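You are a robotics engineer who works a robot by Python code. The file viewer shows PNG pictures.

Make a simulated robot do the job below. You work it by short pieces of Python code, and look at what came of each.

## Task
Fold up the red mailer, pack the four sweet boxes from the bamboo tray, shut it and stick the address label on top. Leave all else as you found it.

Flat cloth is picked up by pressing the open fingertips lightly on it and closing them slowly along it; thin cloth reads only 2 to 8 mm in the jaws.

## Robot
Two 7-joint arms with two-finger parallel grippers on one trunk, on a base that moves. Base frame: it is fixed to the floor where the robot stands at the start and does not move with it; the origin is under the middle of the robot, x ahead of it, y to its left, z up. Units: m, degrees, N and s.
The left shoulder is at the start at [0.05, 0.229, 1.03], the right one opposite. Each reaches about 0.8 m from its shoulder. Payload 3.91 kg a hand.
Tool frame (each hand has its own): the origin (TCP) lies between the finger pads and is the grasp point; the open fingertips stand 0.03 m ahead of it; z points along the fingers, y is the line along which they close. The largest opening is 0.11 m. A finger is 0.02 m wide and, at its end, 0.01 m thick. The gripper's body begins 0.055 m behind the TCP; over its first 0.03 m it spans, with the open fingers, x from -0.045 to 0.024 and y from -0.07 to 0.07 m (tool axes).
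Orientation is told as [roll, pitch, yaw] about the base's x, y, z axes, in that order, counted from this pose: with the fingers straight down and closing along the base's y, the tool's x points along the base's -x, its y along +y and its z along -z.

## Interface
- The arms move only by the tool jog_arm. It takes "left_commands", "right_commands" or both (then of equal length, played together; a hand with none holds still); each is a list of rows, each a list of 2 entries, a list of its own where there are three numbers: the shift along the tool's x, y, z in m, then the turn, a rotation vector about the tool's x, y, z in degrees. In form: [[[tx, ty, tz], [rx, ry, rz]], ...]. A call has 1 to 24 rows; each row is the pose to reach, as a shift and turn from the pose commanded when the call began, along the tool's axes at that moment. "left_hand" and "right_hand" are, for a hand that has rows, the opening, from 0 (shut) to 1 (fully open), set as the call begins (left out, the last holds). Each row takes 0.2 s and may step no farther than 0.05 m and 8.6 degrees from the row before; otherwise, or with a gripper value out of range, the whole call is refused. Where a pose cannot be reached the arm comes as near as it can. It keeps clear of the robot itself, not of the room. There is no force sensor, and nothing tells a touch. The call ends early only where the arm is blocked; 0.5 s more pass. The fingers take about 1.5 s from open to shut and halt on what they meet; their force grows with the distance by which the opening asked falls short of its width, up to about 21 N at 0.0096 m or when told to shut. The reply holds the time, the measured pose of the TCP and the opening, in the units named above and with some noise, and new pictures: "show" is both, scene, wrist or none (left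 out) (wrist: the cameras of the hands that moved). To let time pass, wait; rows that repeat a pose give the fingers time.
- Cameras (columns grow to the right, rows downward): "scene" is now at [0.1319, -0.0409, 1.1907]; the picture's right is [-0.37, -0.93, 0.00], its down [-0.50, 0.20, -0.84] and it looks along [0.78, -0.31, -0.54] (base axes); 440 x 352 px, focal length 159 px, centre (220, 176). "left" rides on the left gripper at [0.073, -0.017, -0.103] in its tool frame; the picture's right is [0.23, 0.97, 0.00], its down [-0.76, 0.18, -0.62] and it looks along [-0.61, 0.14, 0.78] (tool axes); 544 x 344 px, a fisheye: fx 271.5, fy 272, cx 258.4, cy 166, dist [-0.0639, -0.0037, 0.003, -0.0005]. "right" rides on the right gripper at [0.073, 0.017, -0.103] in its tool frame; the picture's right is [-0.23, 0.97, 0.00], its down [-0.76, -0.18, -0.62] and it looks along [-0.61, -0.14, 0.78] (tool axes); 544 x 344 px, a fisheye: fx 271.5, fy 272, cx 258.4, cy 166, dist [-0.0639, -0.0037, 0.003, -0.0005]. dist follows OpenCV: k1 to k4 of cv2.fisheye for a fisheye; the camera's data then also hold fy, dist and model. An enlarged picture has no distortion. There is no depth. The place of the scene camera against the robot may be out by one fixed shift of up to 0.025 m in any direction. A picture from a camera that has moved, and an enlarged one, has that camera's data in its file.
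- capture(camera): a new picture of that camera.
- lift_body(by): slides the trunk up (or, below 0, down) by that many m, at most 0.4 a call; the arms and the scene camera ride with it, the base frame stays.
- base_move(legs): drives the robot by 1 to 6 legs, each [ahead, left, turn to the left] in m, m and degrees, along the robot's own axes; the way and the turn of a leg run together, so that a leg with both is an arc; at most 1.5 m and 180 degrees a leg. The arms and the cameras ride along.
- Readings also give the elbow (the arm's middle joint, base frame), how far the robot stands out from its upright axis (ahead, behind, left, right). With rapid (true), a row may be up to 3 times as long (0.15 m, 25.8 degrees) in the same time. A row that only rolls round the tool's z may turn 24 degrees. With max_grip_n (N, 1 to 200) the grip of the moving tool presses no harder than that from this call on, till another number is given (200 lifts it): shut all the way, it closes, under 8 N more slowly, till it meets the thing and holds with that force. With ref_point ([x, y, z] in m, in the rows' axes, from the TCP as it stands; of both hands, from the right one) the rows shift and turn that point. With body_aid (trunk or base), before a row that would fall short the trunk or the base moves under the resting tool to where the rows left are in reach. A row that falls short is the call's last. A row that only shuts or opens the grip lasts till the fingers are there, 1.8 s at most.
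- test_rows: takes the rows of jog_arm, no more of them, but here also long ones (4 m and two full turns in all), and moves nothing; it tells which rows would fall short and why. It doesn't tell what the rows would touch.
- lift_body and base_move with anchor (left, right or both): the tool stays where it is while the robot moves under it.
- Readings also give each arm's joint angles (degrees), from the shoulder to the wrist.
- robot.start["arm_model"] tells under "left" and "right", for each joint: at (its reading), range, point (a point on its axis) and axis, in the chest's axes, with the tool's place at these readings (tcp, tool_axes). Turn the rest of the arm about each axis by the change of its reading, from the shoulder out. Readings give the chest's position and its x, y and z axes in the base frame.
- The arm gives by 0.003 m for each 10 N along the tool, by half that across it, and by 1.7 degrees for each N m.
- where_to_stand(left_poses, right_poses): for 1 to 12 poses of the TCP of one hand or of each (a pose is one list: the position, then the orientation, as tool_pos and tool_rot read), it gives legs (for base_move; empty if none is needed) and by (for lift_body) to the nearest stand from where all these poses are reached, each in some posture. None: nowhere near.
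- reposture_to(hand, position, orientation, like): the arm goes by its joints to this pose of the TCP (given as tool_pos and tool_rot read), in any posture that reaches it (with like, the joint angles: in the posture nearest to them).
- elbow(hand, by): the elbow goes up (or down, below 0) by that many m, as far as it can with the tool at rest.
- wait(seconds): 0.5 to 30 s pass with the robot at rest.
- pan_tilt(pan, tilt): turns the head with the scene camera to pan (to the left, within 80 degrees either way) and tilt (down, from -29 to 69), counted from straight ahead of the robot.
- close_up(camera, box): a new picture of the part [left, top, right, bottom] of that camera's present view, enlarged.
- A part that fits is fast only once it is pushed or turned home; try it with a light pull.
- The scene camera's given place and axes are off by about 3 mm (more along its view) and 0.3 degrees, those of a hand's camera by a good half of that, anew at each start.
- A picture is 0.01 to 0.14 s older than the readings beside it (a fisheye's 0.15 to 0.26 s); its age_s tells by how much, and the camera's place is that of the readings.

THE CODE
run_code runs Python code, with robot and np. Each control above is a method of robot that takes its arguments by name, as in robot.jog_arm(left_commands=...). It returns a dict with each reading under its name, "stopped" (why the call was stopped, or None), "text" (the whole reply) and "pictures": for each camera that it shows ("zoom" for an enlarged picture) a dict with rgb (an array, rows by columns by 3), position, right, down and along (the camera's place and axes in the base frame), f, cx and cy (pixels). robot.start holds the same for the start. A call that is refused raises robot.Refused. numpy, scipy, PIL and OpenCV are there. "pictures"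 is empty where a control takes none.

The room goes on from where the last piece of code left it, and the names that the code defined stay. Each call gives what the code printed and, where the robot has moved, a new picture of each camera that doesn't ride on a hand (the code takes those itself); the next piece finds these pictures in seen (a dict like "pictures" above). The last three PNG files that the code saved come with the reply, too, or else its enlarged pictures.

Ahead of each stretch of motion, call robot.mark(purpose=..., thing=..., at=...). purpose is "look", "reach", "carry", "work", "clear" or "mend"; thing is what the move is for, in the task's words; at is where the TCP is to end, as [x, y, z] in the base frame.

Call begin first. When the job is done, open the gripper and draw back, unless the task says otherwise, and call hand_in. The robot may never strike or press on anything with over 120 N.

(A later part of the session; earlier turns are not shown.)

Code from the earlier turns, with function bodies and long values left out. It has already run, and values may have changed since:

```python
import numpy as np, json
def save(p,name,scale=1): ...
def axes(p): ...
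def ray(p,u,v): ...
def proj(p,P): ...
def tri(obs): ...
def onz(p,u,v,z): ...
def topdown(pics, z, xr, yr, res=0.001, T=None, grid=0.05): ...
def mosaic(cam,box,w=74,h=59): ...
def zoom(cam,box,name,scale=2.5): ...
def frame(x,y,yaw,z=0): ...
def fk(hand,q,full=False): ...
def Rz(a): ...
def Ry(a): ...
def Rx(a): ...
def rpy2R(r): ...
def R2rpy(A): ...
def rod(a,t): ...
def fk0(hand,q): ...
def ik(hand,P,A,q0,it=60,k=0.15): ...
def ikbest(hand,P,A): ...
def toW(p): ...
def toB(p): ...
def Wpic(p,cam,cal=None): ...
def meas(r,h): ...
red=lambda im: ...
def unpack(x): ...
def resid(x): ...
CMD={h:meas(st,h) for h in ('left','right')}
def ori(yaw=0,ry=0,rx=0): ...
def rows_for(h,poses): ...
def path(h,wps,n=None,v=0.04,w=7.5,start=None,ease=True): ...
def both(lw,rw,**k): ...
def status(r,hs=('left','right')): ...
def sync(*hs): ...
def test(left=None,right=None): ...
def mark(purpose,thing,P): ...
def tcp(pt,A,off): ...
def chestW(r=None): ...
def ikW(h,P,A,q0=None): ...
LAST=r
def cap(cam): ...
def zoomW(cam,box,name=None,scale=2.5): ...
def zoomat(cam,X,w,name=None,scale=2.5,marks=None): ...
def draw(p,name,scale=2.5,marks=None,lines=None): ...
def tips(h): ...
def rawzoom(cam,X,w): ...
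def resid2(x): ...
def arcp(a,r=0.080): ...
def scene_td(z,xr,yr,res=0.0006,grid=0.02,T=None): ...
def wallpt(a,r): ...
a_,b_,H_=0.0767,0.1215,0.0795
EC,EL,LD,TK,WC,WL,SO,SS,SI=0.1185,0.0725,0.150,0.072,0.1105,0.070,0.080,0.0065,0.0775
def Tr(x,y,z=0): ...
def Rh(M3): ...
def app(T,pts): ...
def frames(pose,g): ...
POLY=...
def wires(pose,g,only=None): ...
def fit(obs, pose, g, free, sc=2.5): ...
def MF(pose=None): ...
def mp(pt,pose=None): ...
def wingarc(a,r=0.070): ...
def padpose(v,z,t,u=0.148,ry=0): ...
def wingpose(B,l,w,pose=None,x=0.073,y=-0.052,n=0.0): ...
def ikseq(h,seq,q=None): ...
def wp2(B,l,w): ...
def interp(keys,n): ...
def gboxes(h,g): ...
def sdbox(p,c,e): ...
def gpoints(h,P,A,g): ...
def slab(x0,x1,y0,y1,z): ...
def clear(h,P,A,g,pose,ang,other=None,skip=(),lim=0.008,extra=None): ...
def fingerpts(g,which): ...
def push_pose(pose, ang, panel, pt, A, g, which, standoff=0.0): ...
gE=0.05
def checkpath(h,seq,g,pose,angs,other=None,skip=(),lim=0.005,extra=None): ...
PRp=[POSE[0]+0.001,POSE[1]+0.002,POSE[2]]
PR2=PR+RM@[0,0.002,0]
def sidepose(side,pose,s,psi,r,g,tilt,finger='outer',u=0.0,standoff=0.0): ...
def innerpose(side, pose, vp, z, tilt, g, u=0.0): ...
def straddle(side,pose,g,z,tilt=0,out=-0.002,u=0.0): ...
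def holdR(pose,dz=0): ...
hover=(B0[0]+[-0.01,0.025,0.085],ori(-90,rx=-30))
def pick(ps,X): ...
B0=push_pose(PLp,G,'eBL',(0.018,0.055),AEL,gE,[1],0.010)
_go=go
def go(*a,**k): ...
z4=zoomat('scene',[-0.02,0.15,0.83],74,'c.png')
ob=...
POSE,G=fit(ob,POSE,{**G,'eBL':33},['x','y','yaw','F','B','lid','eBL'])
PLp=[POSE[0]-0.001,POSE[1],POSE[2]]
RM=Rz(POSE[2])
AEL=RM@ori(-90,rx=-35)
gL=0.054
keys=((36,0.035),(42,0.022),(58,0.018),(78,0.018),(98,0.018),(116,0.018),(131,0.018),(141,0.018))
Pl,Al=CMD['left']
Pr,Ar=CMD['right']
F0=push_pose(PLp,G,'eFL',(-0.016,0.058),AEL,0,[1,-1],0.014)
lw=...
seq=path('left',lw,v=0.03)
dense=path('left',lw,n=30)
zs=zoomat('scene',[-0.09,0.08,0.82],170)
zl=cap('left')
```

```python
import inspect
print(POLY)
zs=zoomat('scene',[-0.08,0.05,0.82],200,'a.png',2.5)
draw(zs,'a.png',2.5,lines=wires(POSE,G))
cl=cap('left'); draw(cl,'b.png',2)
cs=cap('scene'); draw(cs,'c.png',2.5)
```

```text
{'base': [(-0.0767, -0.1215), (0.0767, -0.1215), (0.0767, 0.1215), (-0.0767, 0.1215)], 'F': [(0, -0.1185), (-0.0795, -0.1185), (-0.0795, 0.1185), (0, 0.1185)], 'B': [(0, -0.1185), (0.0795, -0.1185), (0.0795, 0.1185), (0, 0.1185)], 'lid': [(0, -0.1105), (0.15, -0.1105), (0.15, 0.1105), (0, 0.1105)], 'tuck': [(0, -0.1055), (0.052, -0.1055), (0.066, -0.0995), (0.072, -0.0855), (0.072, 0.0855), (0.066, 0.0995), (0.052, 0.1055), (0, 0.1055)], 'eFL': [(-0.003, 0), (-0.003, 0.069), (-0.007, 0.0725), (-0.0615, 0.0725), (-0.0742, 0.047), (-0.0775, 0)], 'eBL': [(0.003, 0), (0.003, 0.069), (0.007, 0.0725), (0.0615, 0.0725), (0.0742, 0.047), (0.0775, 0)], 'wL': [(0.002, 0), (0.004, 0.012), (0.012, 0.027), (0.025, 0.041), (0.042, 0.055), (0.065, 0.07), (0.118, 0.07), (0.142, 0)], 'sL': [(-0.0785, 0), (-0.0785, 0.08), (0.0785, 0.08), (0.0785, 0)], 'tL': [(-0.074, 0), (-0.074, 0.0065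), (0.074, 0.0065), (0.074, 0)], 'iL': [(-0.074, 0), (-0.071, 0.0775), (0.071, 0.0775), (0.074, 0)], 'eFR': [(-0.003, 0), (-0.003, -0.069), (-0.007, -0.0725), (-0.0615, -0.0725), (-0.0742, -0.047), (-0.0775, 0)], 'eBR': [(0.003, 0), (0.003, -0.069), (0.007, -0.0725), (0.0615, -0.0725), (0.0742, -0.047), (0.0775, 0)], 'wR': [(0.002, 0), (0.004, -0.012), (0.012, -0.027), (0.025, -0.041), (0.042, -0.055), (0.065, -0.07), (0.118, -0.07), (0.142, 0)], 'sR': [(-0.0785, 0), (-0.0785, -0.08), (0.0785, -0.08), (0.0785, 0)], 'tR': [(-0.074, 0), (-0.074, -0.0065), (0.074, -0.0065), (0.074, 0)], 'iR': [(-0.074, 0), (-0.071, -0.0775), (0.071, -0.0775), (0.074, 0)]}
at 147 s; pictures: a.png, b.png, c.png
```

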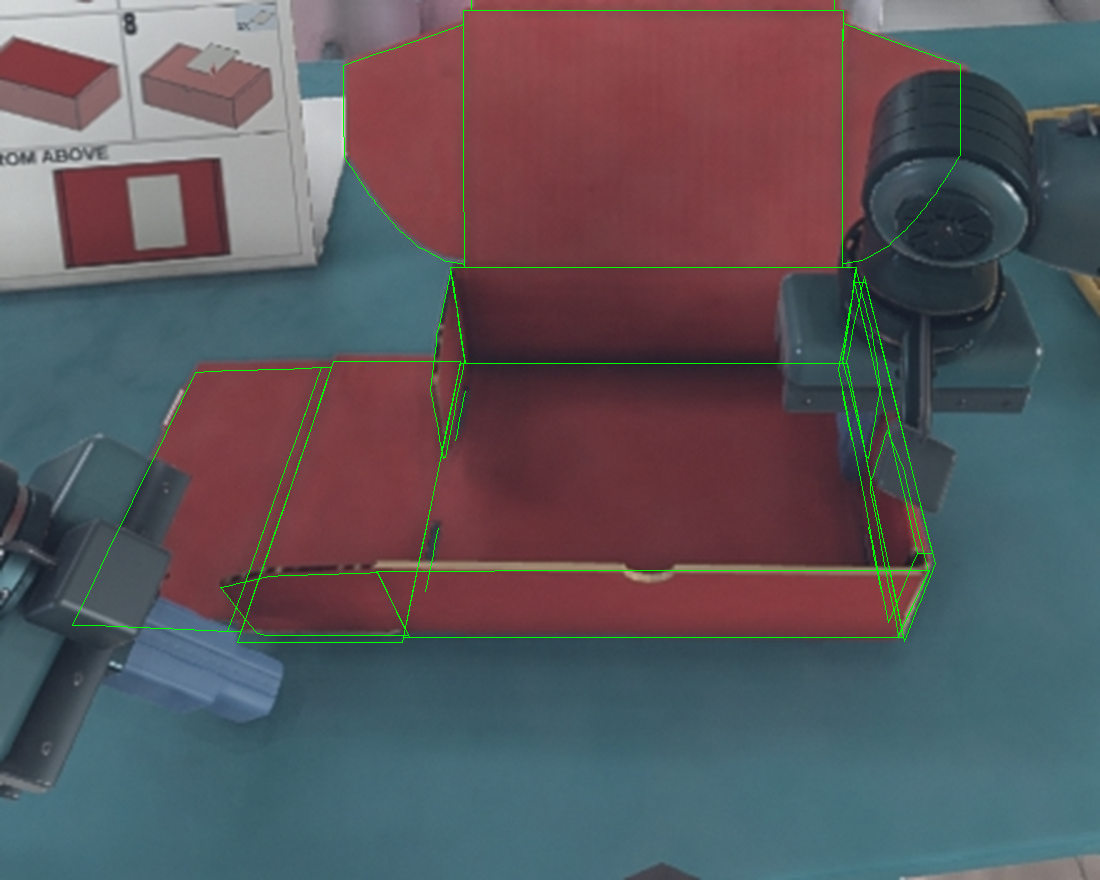

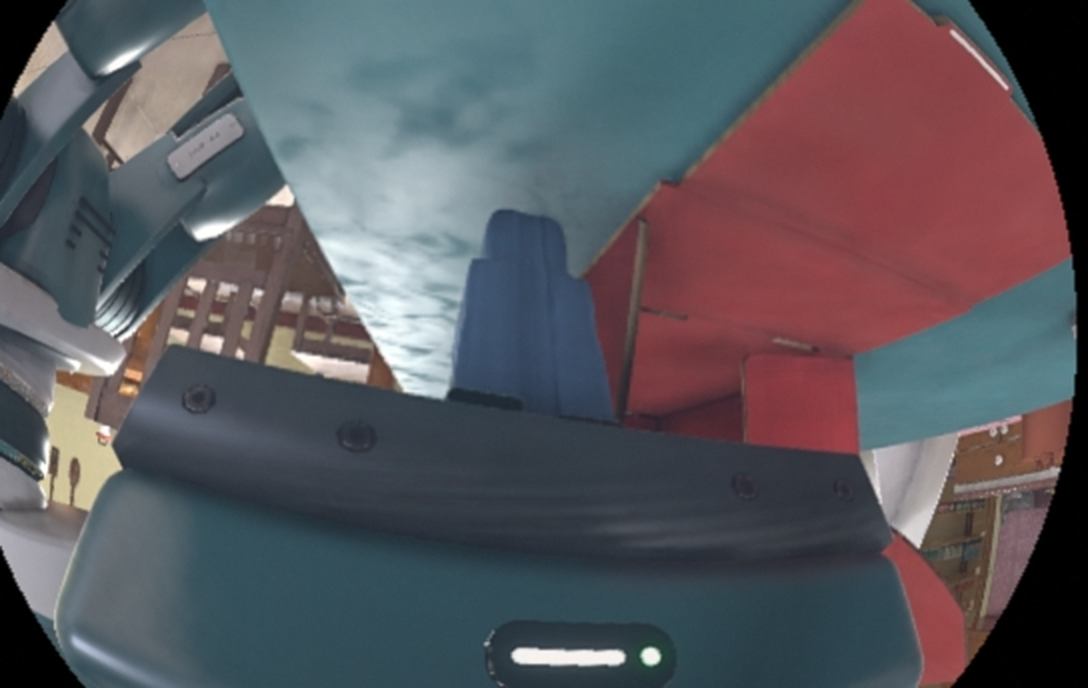

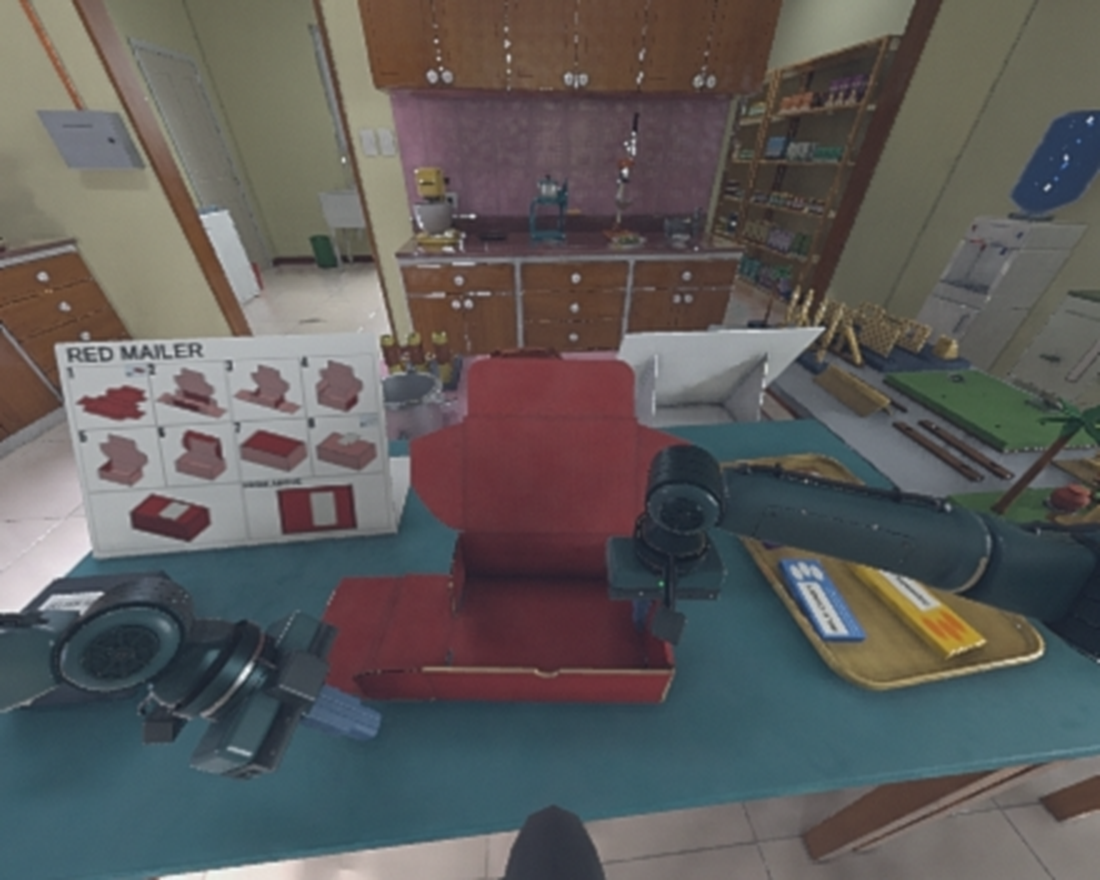

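```python
z1_=zoomat('scene',[-0.08,0.14,0.80],110,'a.png',2.5)
z2_=zoomat('scene',[-0.10,-0.06,0.82],110,'b.png',2.5)
f=frames(POSE,G)
for nm,p,pts in (('a',z1_,[('sL',(0.0785,0.08)),('iL',(0.071,0.0775)),('F',(-0.0795,0.1185)),('F',(0,0.1185)),('base',(-0.025,0.1147)),('base',(-0.0565,0.1147)),('eFL',(-0.0615,0.0725))]),('b',z2_,[('F',(-0.0795,-0.1185)),('F',(0,-0.1185)),('F',(-0.0795,0))])):
    for k,pt in pts: print(nm,k,pt,np.round(proj(p,app(f[k],[pt])[0])*2.5))
```

```text
a sL (0.0785, 0.08) [447. 267.]
a iL (0.071, 0.0775) [195. 287.]
a F (-0.0795, 0.1185) [525. 648.]
a F (0, 0.1185) [585. 770.]
a base (-0.025, 0.1147) [638. 572.]
a base (-0.0565, 0.1147) [615. 688.]
a eFL (-0.0615, 0.0725) [241. 679.]
b F (-0.0795, -0.1185) [860. 618.]
b F (0, -0.1185) [801. 739.]
b F (-0.0795, 0) [357. 618.]
at 147 s; pictures: a.png, b.png
```

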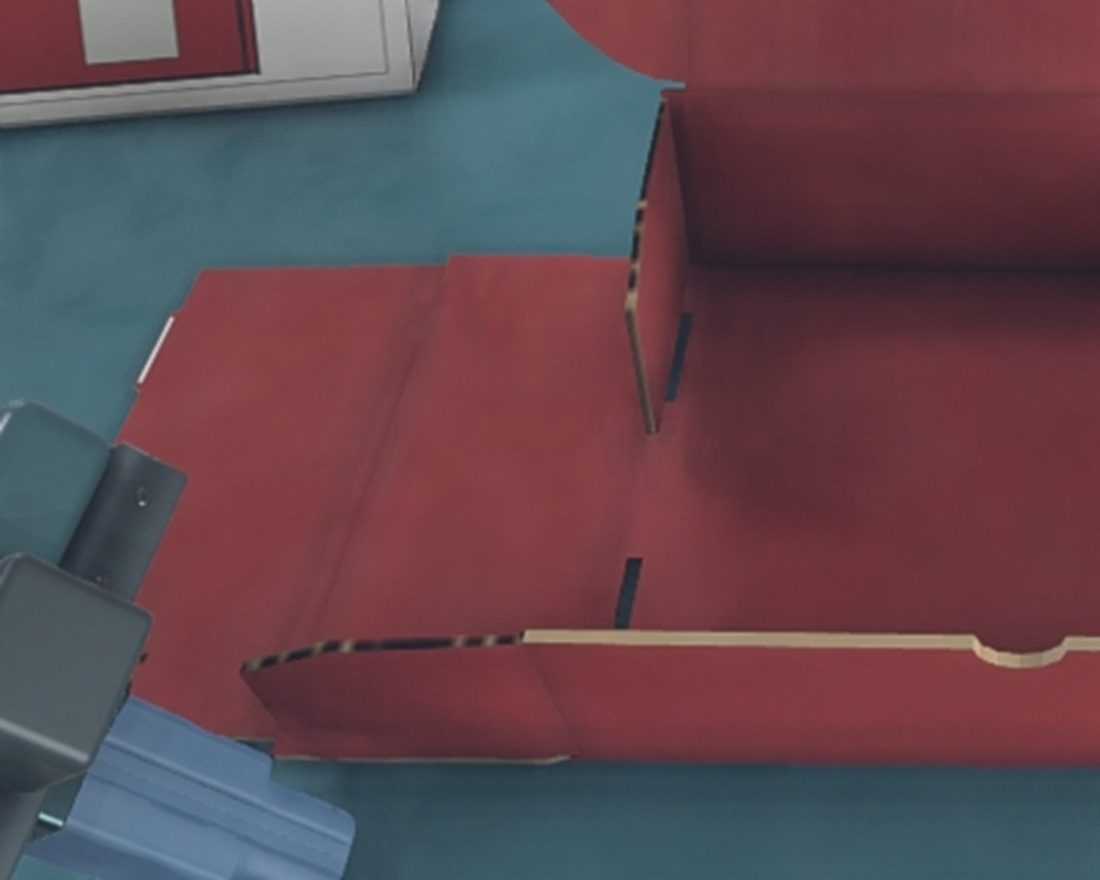

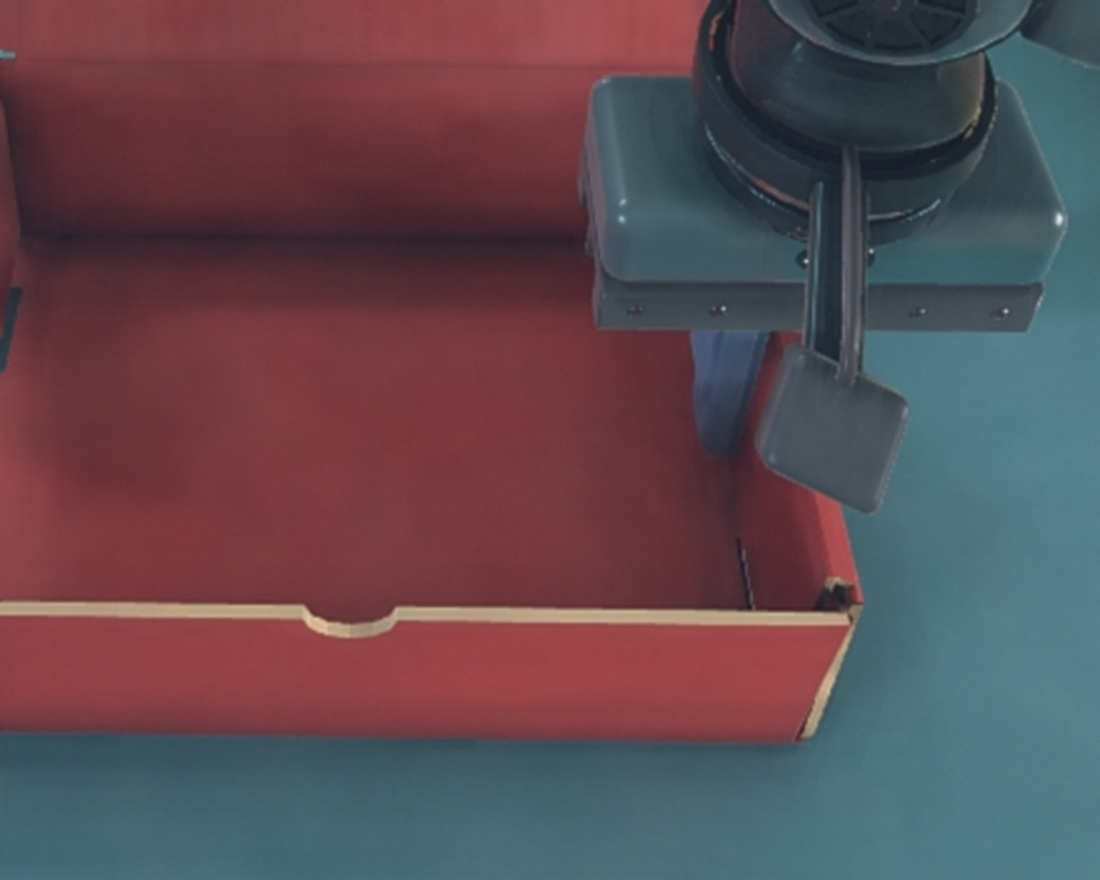

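```python
obs=[(z1_,'sL',(0.0785,0.08,0.0013),(450,255)),(z1_,'iL',(0.071,0.0775,0.0013),(201,270)),(z1_,'F',(-0.0795,0.1185),(524,636)),
(z1_,'base',(-0.025,0.1147,0.0013),(634,558)),(z1_,'base',(0.025,0.1147,0.0013),(671,401)),(z1_,'base',(0.0565,0.1147,0.0013),(686,314)),(z1_,'sL',(-0.0785,0.08,0.0013),(274,755)),
(z2_,'F',(-0.0795,0),(350,612)),(z2_,'F',(-0.0795,-0.1165),(848,620)),(z1_,'eFL',(-0.0615,0.0725),(244,667))]
POSE,G=fit(obs,POSE,G,['x','y','yaw','F','eFL'])
PLp=[POSE[0]-0.001,POSE[1],POSE[2]]
RM=Rz(POSE[2]); AEL=RM@ori(-90,rx=-35)
phs=[2,8,20,34,48,62,76,90,104,118,130,138,141]
seq=[];angs=[]
for ph in phs:
    g={**G,'F':89,'eFL':ph}; r=np.interp(ph,[0,90,141],[0.058,0.056,0.053])
    seq.append(push_pose(PLp,g,'eFL',(-0.016,r),AEL,0,[1,-1])); angs.append(g)
    print(ph,np.round(seq[-1][0],4))
checkpath('left',seq,0,PLp,angs,other=(*CMD['right'],0.009),lim=0.006)
test(left=seq)
```

```text
fit [-0.0816 -0.0038 -0.5849] {'F': 86.2, 'eFL': -0.5} res [ 1. -1.  1.  1. -2.  1.  3.  0. -1. -1.  2. -1. -2.  2.  2.  1. -2. -2.
 -3. -1.]
2 [-0.1657  0.191   0.8201]
8 [-0.1599  0.1928  0.8186]
20 [-0.148   0.1925  0.8171]
34 [-0.1351  0.1871  0.8167]
48 [-0.1237  0.1786  0.8168]
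62 [-0.1139  0.1678  0.817 ]
76 [-0.1061  0.1547  0.8172]
90 [-0.1021  0.1417  0.8172]
104 [-0.1019  0.1277  0.8172]
118 [-0.1044  0.1156  0.817 ]
130 [-0.1093  0.106   0.8168]
138 [-0.114   0.1005  0.8168]
141 [-0.1161  0.0986  0.8167]
left 0 ['f+mid/eFL:-4']
left 1 ['f+mid/eFL:-2']
left 2 ['f+mid/eFL:1', 'f+tip/sL:5', 'table:7']
left 3 ['f+tip/eFL:1', 'f+tip/sL:5', 'table:6']
left 4 ['f+tip/eFL:1', 'f-tip/sL:5', 'table:6']
left 5 ['f+tip/eFL:0', 'f-tip/sL:5', 'table:7']
left 6 ['f+tip/eFL:1', 'f+tip/sL:6', 'table:7']
left 7 ['f-tip/eFL:2', 'f+tip/sL:5', 'table:7']
left 8 ['f+tip/base:5', 'f-tip/eFL:0', 'f+tip/sL:5', 'table:7']
left 9 ['f-tip/base:5', 'f-tip/eFL:-0', 'table:7']
left 10 ['f+tip/base:5', 'f-tip/eFL:1', 'table:7']
left 11 ['f-tip/base:5', 'f-tip/eFL:1', 'table:6']
left 12 ['f+tip/base:5', 'f-tip/eFL:1', 'table:6']
TEST 13 every row is in reach
at 147 s; pictures: scene
```

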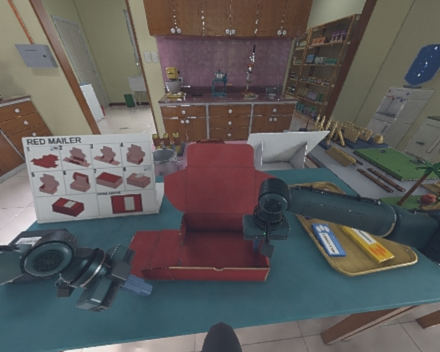

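```python
mark('work','front left ear of the red mailer',seq[-1][0])
pre=path('left',[seq[0]],n=1)
r=go(left=seq,lh=0)
z1_=zoomat('scene',[-0.10,0.12,0.82],110,'a.png',2.5)
```

```text
left: P=[-0.1154  0.1001  0.8176] err_mm=[0.7 1.5 0.9] rot_err=[-0.2 -0.2 -0. ] gap=0.0 q=[64.5, 55.4, -89.7, 119.0, 85.9, -48.2, -33.5]
at 150 s; pictures: scene, a.png
```

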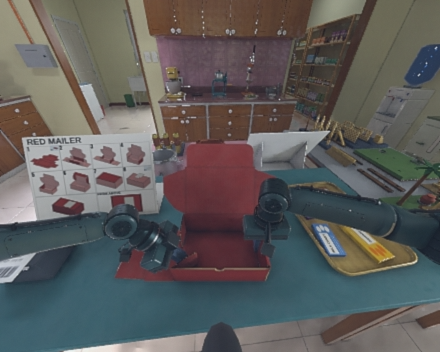

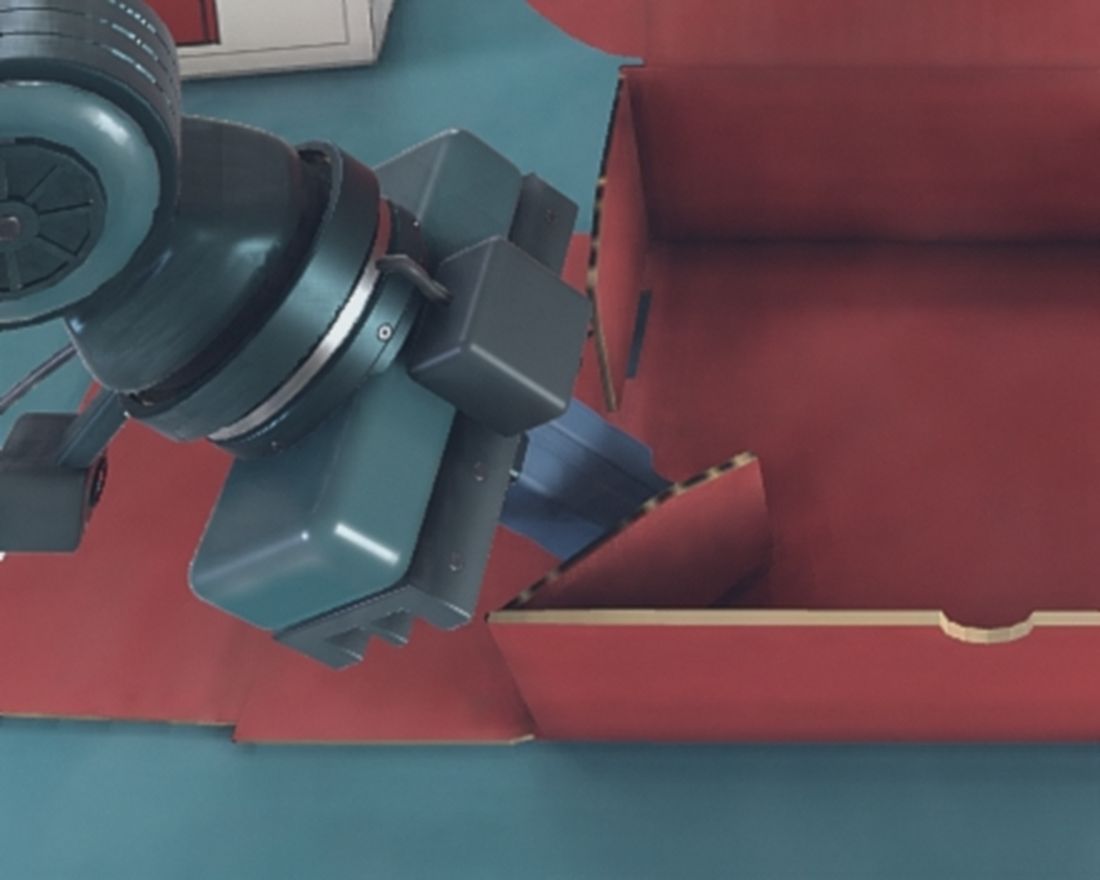

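```python
G['eFL']=93
def edgepose(pose,g,z,out=0.003,tilt=2.4,u=0.0):
    A=Rz(pose[2])@ori(0,rx=-tilt)
    return (tcp(mp([u,0.2855+out,z],pose),A,[0,g/2,0.03]),A)
E=edgepose(PLp,0.10,0.7782); print(E, [np.round(E[0]+E[1]@[0,s*0.05,0.03],4) for s in (1,-1)])
print(sidepose('L',PLp,0,0,0.081,0.1,2.4))
ret=[push_pose(PLp,{**G,'F':89,'eFL':ph},'eFL',(-0.016,0.056),AEL,0,[1,-1],standoff=so) for ph,so in ((126,0.001),(104,0.003),(84,0.005))]
ret.append((ret[-1][0]+[0.003,0.028,0.012],AEL))
Eh=(E[0]+[0,0,0.022],E[1])
mid=(np.array([-0.092,0.222,0.845]),RM@ori(-48,rx=-20))
p2=path('left',[mid,Eh],start=ret[-1],w=8.2)
gs=np.minimum(0.10,0.012*np.arange(1,len(p2)+1))
checkpath('left',p2,list(gs),PLp,G,other=(*CMD['right'],0.009),lim=0.010)
print(len(p2)); test(left=ret+p2)
```

```text
(array([-0.0801,  0.236 ,  0.8103]), array([[-0.9999,  0.0102, -0.0004],
       [ 0.0102,  0.9991, -0.0419],
       [ 0.    , -0.0419, -0.9991]])) [array([-0.0796,  0.2847,  0.7782]), array([-0.0807,  0.1848,  0.7824])]
(array([-0.0801,  0.2365,  0.8122]), array([[-0.9999,  0.0102, -0.0004],
       [ 0.0102,  0.9991, -0.0419],
       [ 0.    , -0.0419, -0.9991]]))
13
TEST 17 every row is in reach
at 150 s; pictures: scene
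```

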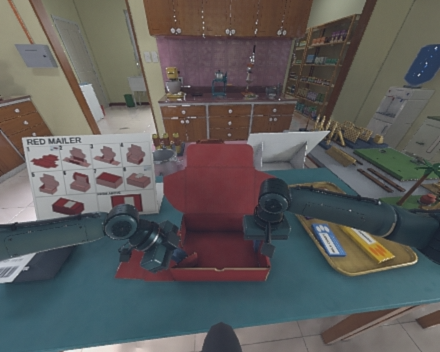

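```python
import linecache
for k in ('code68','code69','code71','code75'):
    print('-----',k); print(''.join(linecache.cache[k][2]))
print(PR2,PRp, np.linalg.inv(MF(PRp))@np.r_[PR2,1])
```

```text
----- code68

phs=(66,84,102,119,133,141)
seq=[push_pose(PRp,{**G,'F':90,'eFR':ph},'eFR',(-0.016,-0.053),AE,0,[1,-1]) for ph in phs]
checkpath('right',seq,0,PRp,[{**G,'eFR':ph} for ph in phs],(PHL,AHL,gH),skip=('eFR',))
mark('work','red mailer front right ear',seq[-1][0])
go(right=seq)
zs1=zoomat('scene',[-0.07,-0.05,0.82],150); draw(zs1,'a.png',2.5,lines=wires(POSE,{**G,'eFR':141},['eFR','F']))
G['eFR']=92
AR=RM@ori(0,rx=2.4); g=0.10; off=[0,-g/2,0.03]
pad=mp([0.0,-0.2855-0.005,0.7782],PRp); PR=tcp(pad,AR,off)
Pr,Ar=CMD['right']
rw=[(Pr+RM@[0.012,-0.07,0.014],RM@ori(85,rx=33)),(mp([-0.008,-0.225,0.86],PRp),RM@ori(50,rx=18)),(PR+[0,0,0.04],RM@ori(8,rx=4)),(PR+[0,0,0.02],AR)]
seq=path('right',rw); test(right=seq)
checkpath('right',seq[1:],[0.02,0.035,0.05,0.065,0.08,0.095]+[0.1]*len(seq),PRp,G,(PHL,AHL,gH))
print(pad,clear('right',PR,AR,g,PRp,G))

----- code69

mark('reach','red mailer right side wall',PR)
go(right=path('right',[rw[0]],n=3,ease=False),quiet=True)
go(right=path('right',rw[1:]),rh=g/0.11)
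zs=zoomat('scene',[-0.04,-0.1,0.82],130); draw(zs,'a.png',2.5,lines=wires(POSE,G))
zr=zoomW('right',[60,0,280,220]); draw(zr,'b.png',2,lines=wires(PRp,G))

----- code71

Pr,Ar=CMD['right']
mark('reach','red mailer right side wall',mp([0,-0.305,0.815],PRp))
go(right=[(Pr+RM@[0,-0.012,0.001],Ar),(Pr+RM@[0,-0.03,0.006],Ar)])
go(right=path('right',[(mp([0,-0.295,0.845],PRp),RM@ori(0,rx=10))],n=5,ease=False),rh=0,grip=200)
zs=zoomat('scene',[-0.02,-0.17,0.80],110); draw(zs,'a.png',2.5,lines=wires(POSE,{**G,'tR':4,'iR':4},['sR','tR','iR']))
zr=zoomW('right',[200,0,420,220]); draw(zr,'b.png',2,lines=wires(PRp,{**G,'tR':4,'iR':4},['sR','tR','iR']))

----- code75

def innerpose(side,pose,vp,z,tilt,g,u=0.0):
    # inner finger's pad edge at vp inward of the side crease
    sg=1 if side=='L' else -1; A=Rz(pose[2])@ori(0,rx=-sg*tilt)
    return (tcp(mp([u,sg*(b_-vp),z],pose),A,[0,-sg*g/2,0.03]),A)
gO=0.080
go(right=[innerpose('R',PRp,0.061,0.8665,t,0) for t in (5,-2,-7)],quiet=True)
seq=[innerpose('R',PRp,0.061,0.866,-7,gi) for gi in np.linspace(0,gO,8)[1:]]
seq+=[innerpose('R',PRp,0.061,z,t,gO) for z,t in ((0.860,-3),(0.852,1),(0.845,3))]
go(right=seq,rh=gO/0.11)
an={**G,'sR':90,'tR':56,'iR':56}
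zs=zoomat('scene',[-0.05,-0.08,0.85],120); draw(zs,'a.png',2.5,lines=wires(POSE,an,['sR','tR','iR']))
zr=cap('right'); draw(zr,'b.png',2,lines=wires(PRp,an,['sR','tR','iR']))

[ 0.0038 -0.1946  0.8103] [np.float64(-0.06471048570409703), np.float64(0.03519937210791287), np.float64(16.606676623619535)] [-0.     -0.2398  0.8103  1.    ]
at 150 s; pictures: none, as the robot has not moved
```

```python
E5=edgepose(PLp,0.10,0.7782,0.005); Eh=(E5[0]+[0,0,0.018],E5[1])
mark('reach','red mailer left side wall',E5[0])
go(left=ret,quiet=True)
p2=path('left',[mid,Eh],w=8.2)
go(left=p2,lh=0.10/0.11)
zs=zoomat('scene',[-0.08,0.15,0.82],130); draw(zs,'a.png',2.5,lines=wires(POSE,G))
zl=cap('left'); draw(zl,'b.png',2,lines=wires(PLp,G,['sL','tL','iL','eFL','eBL']))
zl2=zoomW('left',[280,0,500,220]); draw(zl2,'c.png',2,lines=wires(PLp,G,['sL','tL','iL']),marks=tips('left'))
```

```text
left: P=[-0.0808  0.2385  0.8266] err_mm=[-0.6  0.5 -1.7] rot_err=[-0.2  0.1  0.1] gap=0.1002 q=[76.7, 59.7, -92.8, 115.3, 79.3, -78.0, 56.2]
at 154 s; pictures: scene, a.png, b.png, c.png
```

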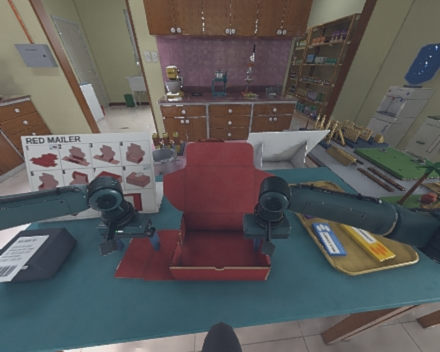

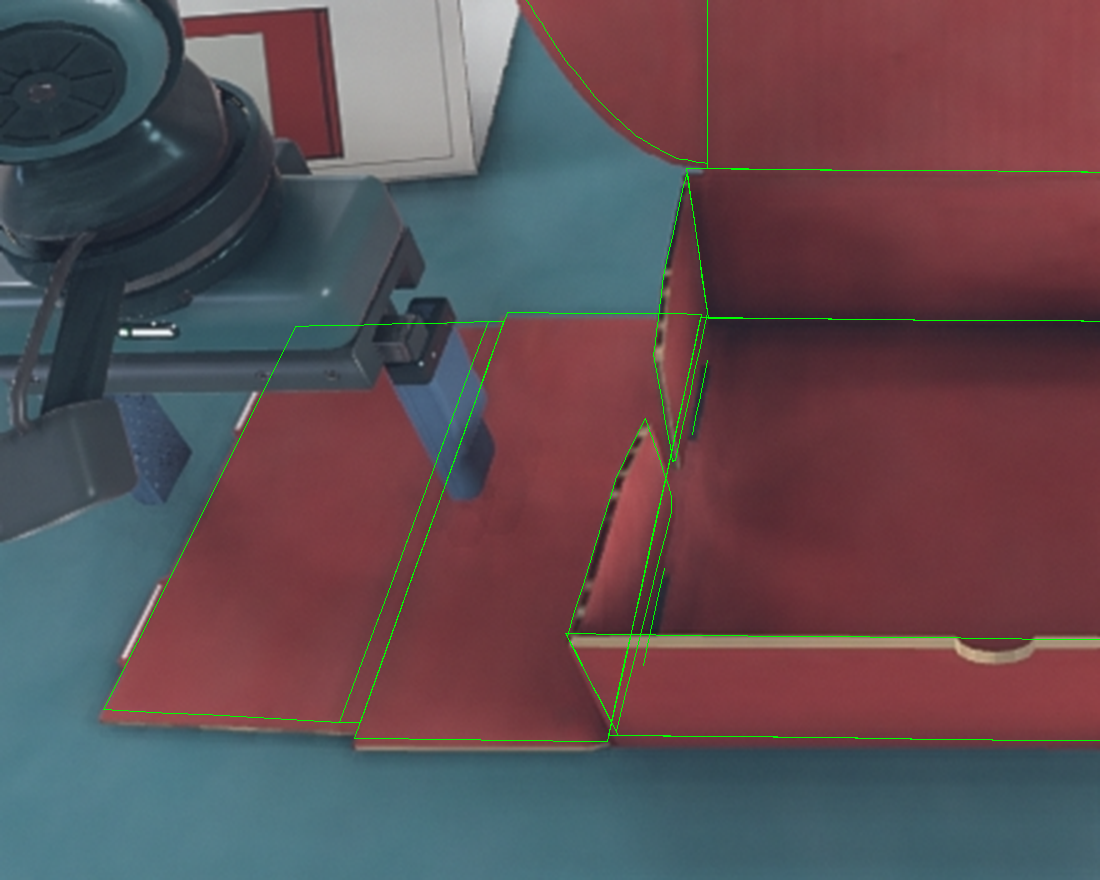

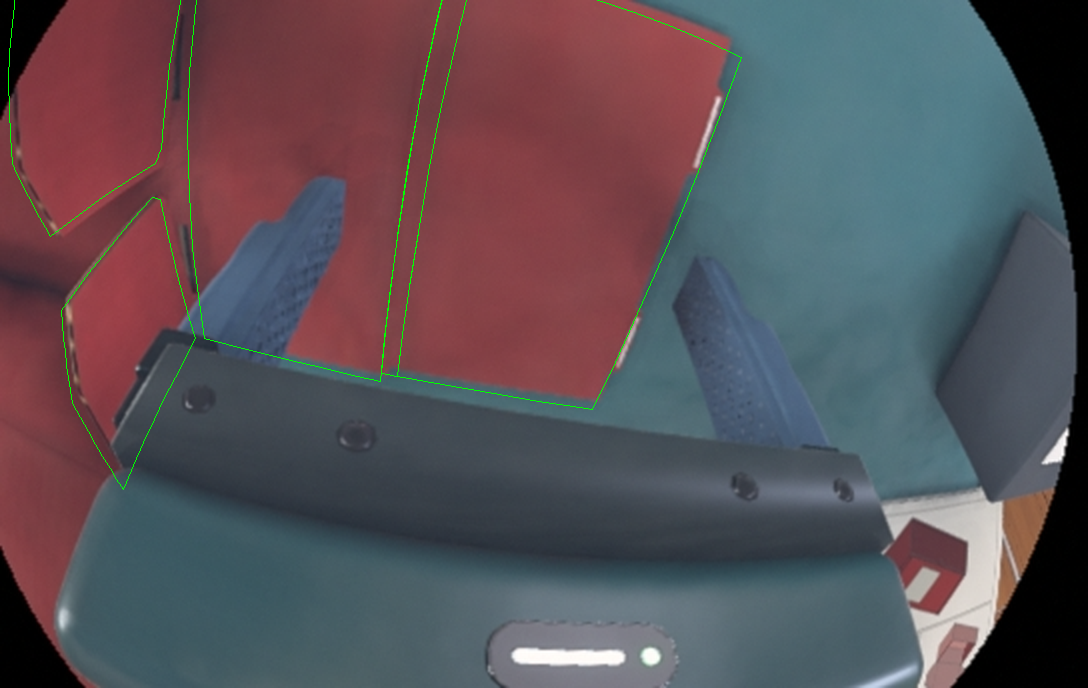

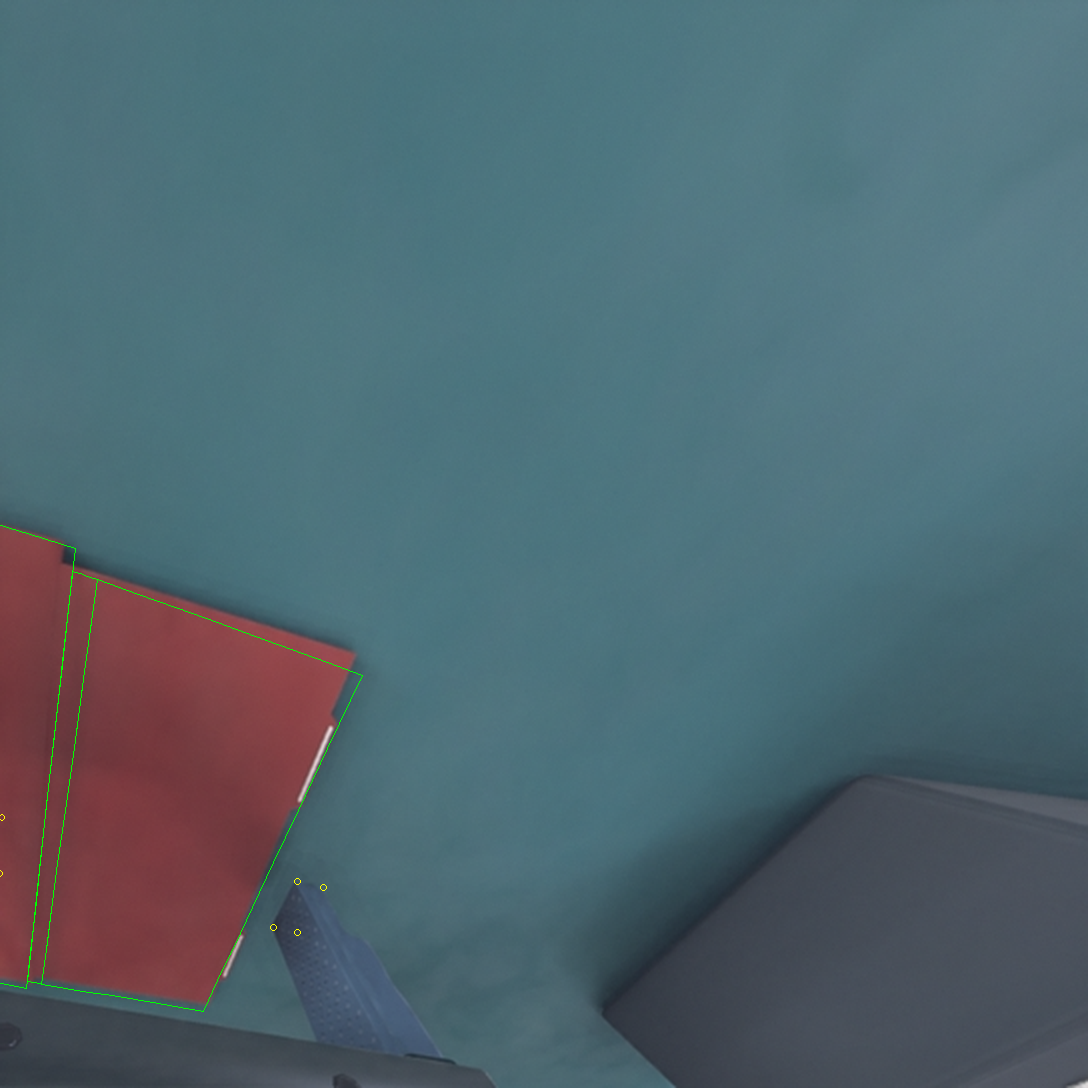

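```python
obs=[(zl2,'iL',(-0.071,0.0775,0.0013),(356,655),2),(zl2,'iL',(0.071,0.0775,0.0013),(200,1003),2),(zl2,'sL',(-0.0785,0.08,0.0013),(65,541),2),(zl,'base',(-0.025,0.1147,0.0013),(177,99),2),(zl,'base',(0.025,0.1147,0.0013),(184,225),2)]
PL2,_=fit(obs,PLp,G,['x','y','yaw'])
obs=[(zs,'iL',(-0.071,0.0775,0.0013),(100,716)),(zs,'sL',(-0.0785,0.08,0.0013),(355,746)),(zs,'sL',(0.0785,0.08,0.0013),(506,318)),(zs,'F',(-0.0795,0),(995,644)),(zs,'F',(-0.0795,0.1185),(572,641))]
PS2,g2=fit(obs,POSE,G,['x','y','yaw','F'])
print(PLp,POSE)
```

```text
fit [-0.079  -0.0047  0.8329] {} res [ 6.  4.  8.  6. -1. -3. -9.  1. -9.  3.]
fit [-0.0836 -0.005  -0.3902] {'F': 86.7} res [ 1.  2. -0.  0.  1. -2.  1. -0. -3. -0.]
[np.float64(-0.08259371801295966), np.float64(-0.0038270489622479046), np.float64(-0.5848856110878451)] [np.float64(-0.08159371801295966), np.float64(-0.0038270489622479046), np.float64(-0.5848856110878451)]
at 154 s; pictures: none, as the robot has not moved
```

```python
POSE,G=PS2,g2; PLp=[POSE[0]-0.001,POSE[1],POSE[2]]; RM=Rz(POSE[2])
E4=edgepose(PLp,0.10,0.7782,0.004); E3=edgepose(PLp,0.10,0.7782,0.003)
go(left=[(E4[0]+[0,0,0.010],E4[1]),(E4[0]+[0,0,0.003],E4[1]),E4])
mark('work','red mailer left side wall',E3[0]+RM@[0,-0.05,0.075])
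go(left=[E3],lh=0.076/0.11,grip=4.5)
print(np.array(tips('left'))[[0,4]],LAST['time_s'])
zl2=zoomW('left',[280,60,420,200]); draw(zl2,'a.png',2,marks=tips('left'))
```

```text
left: P=[-0.0825  0.2359  0.813 ] err_mm=[0.5 0.1 2.7] rot_err=[-0.1  0.2 -0. ] gap=0.1002 q=[74.7, 59.0, -93.5, 115.0, 77.3, -76.4, 56.8]
left: P=[-0.0828  0.2375  0.8129] err_mm=[0.1 2.7 2.6] rot_err=[ 0.6 -0.  -0.1] gap=0.0898 q=[74.7, 58.9, -93.6, 115.0, 76.7, -77.0, 57.2]
[[-0.0924  0.2816  0.7815]
 [-0.0933  0.1918  0.7843]] 155.9
at 156 s; pictures: scene, a.png
```

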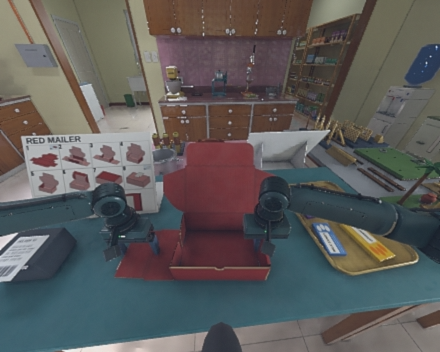

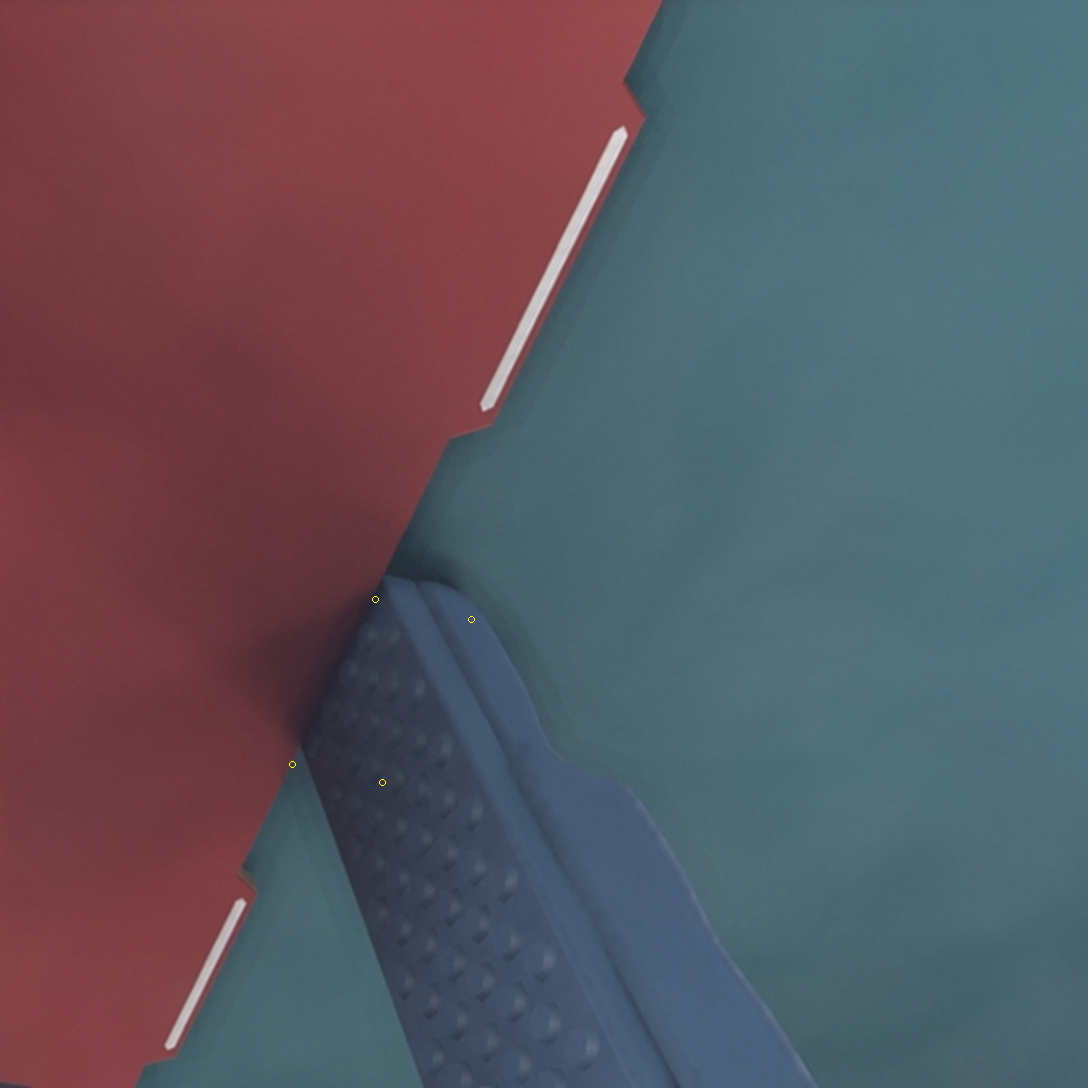

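```python
Pl,Al=CMD['left']; P_edge0=Pl+[0,0,0.002]; mir=np.array([1,-1,1])
go(left=[(P_edge0+RM@(mir*wingarc(a,0.081)),Al) for a in (1,6,13,21,30,39,48,56,62,66)])
an={**G,'tL':35,'iL':35}
zl=cap('left'); draw(zl,'b.png',2,lines=wires(PLp,an,['sL','tL','iL']))
zs=zoomat('scene',[-0.08,0.18,0.82],120); draw(zs,'c.png',2.5,lines=wires(POSE,an,['sL','tL','iL']))
```

```text
left: P=[-0.0821  0.1889  0.8871] err_mm=[1.2 0.9 0.8] rot_err=[-0.  -0.  -0.3] gap=0.0773 q=[81.6, 53.0, -87.6, 118.6, 84.5, -86.5, 64.9]
at 160 s; pictures: scene, b.png, c.png
```

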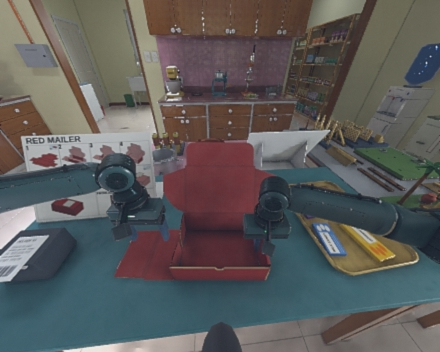

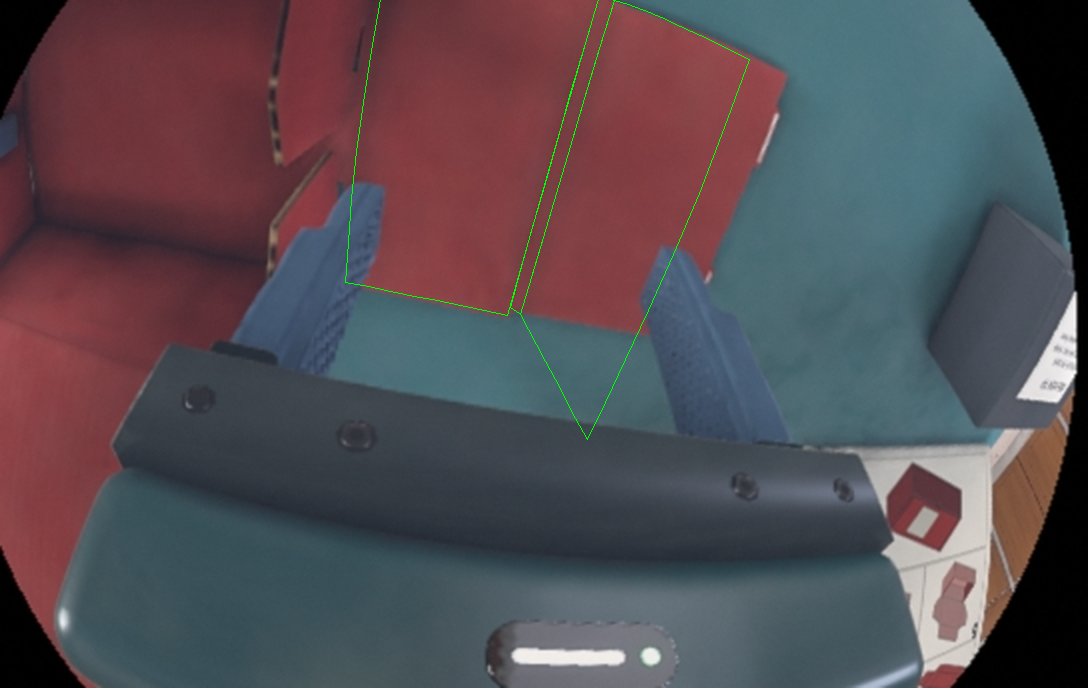

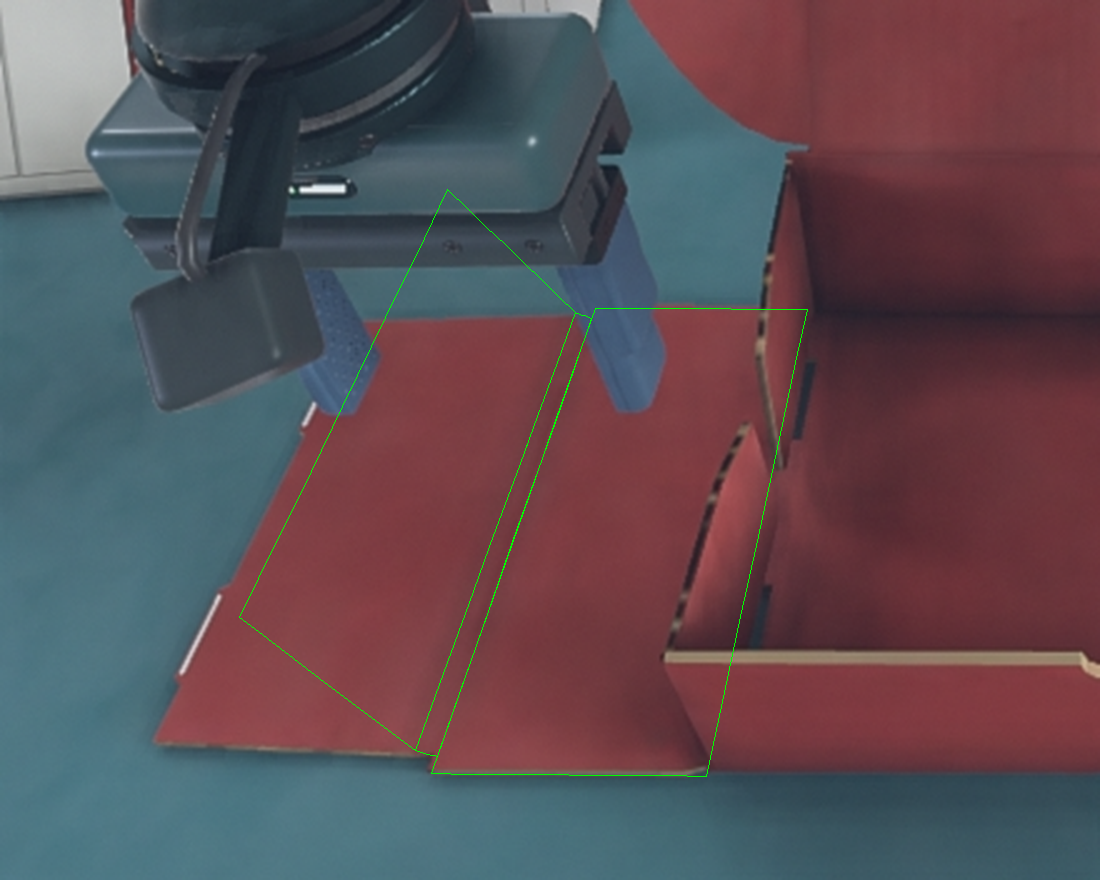

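```python
Pr0,Ar0=CMD['right']; pivR=mp([0,-0.123,0.780],[POSE[0]+0.001,POSE[1]+0.002,POSE[2]])
def rollR(th):
    R=RM@Rx(th)@RM.T; return (pivR+R@(Pr0-pivR),R@Ar0)
EH=edgepose(PLp,0.10,0.790,0.012,tilt=18)
Pl,Al=CMD['left']
lw=path('left',[(EH[0]+[0,-0.008,0.035],RM@ori(0,rx=-13)),EH],n=7)
rw=[rollR(t) for t in (0,0,0.5,1.6,2.9,4.0,4.5)]
checkpath('left',lw,0.10,PLp,G,lim=0.02); test(left=lw,right=rw)
print([np.round(P+A@[0,-0.05,0.03],3) for P,A in lw])
mark('mend','red mailer left side wall',EH[0])
go(left=lw,right=rw,lh=0.10/0.11,grip=200)
zl=cap('left'); draw(zl,'b.png',2,lines=wires(PLp,G,['sL','tL','iL']))
zs=zoomat('scene',[-0.08,0.12,0.81],150); draw(zs,'c.png',2.5,lines=wires(POSE,G,['sL','tL','iL','F']))
```

```text
left 5 ['table:16']
left 6 ['f+tip/iL:15', 'table:7']
TEST 7 every row is in reach
[array([-0.083,  0.15 ,  0.859]), array([-0.083,  0.168,  0.859]), array([-0.083,  0.182,  0.856]), array([-0.083,  0.191,  0.851]), array([-0.083,  0.195,  0.841]), array([-0.083,  0.197,  0.828]), array([-0.083,  0.197,  0.821])]
left: P=[-0.0827  0.255   0.8326] err_mm=[ 0.1  0.8 -1.4] rot_err=[ 0.1 -0.  -0.1] gap=0.0995 q=[70.5, 69.0, -86.9, 113.3, 91.4, -66.6, 40.7]
right: P=[-0.0807 -0.1226  0.8291] err_mm=[ 2.8 -2.1  5.5] rot_err=[-0.7 -0.1 -0.2] gap=0.0085 q=[64.3, 39.3, -78.7, 112.8, 71.0, -88.9, 71.3]
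at 162 s; pictures: scene, b.png, c.png
```

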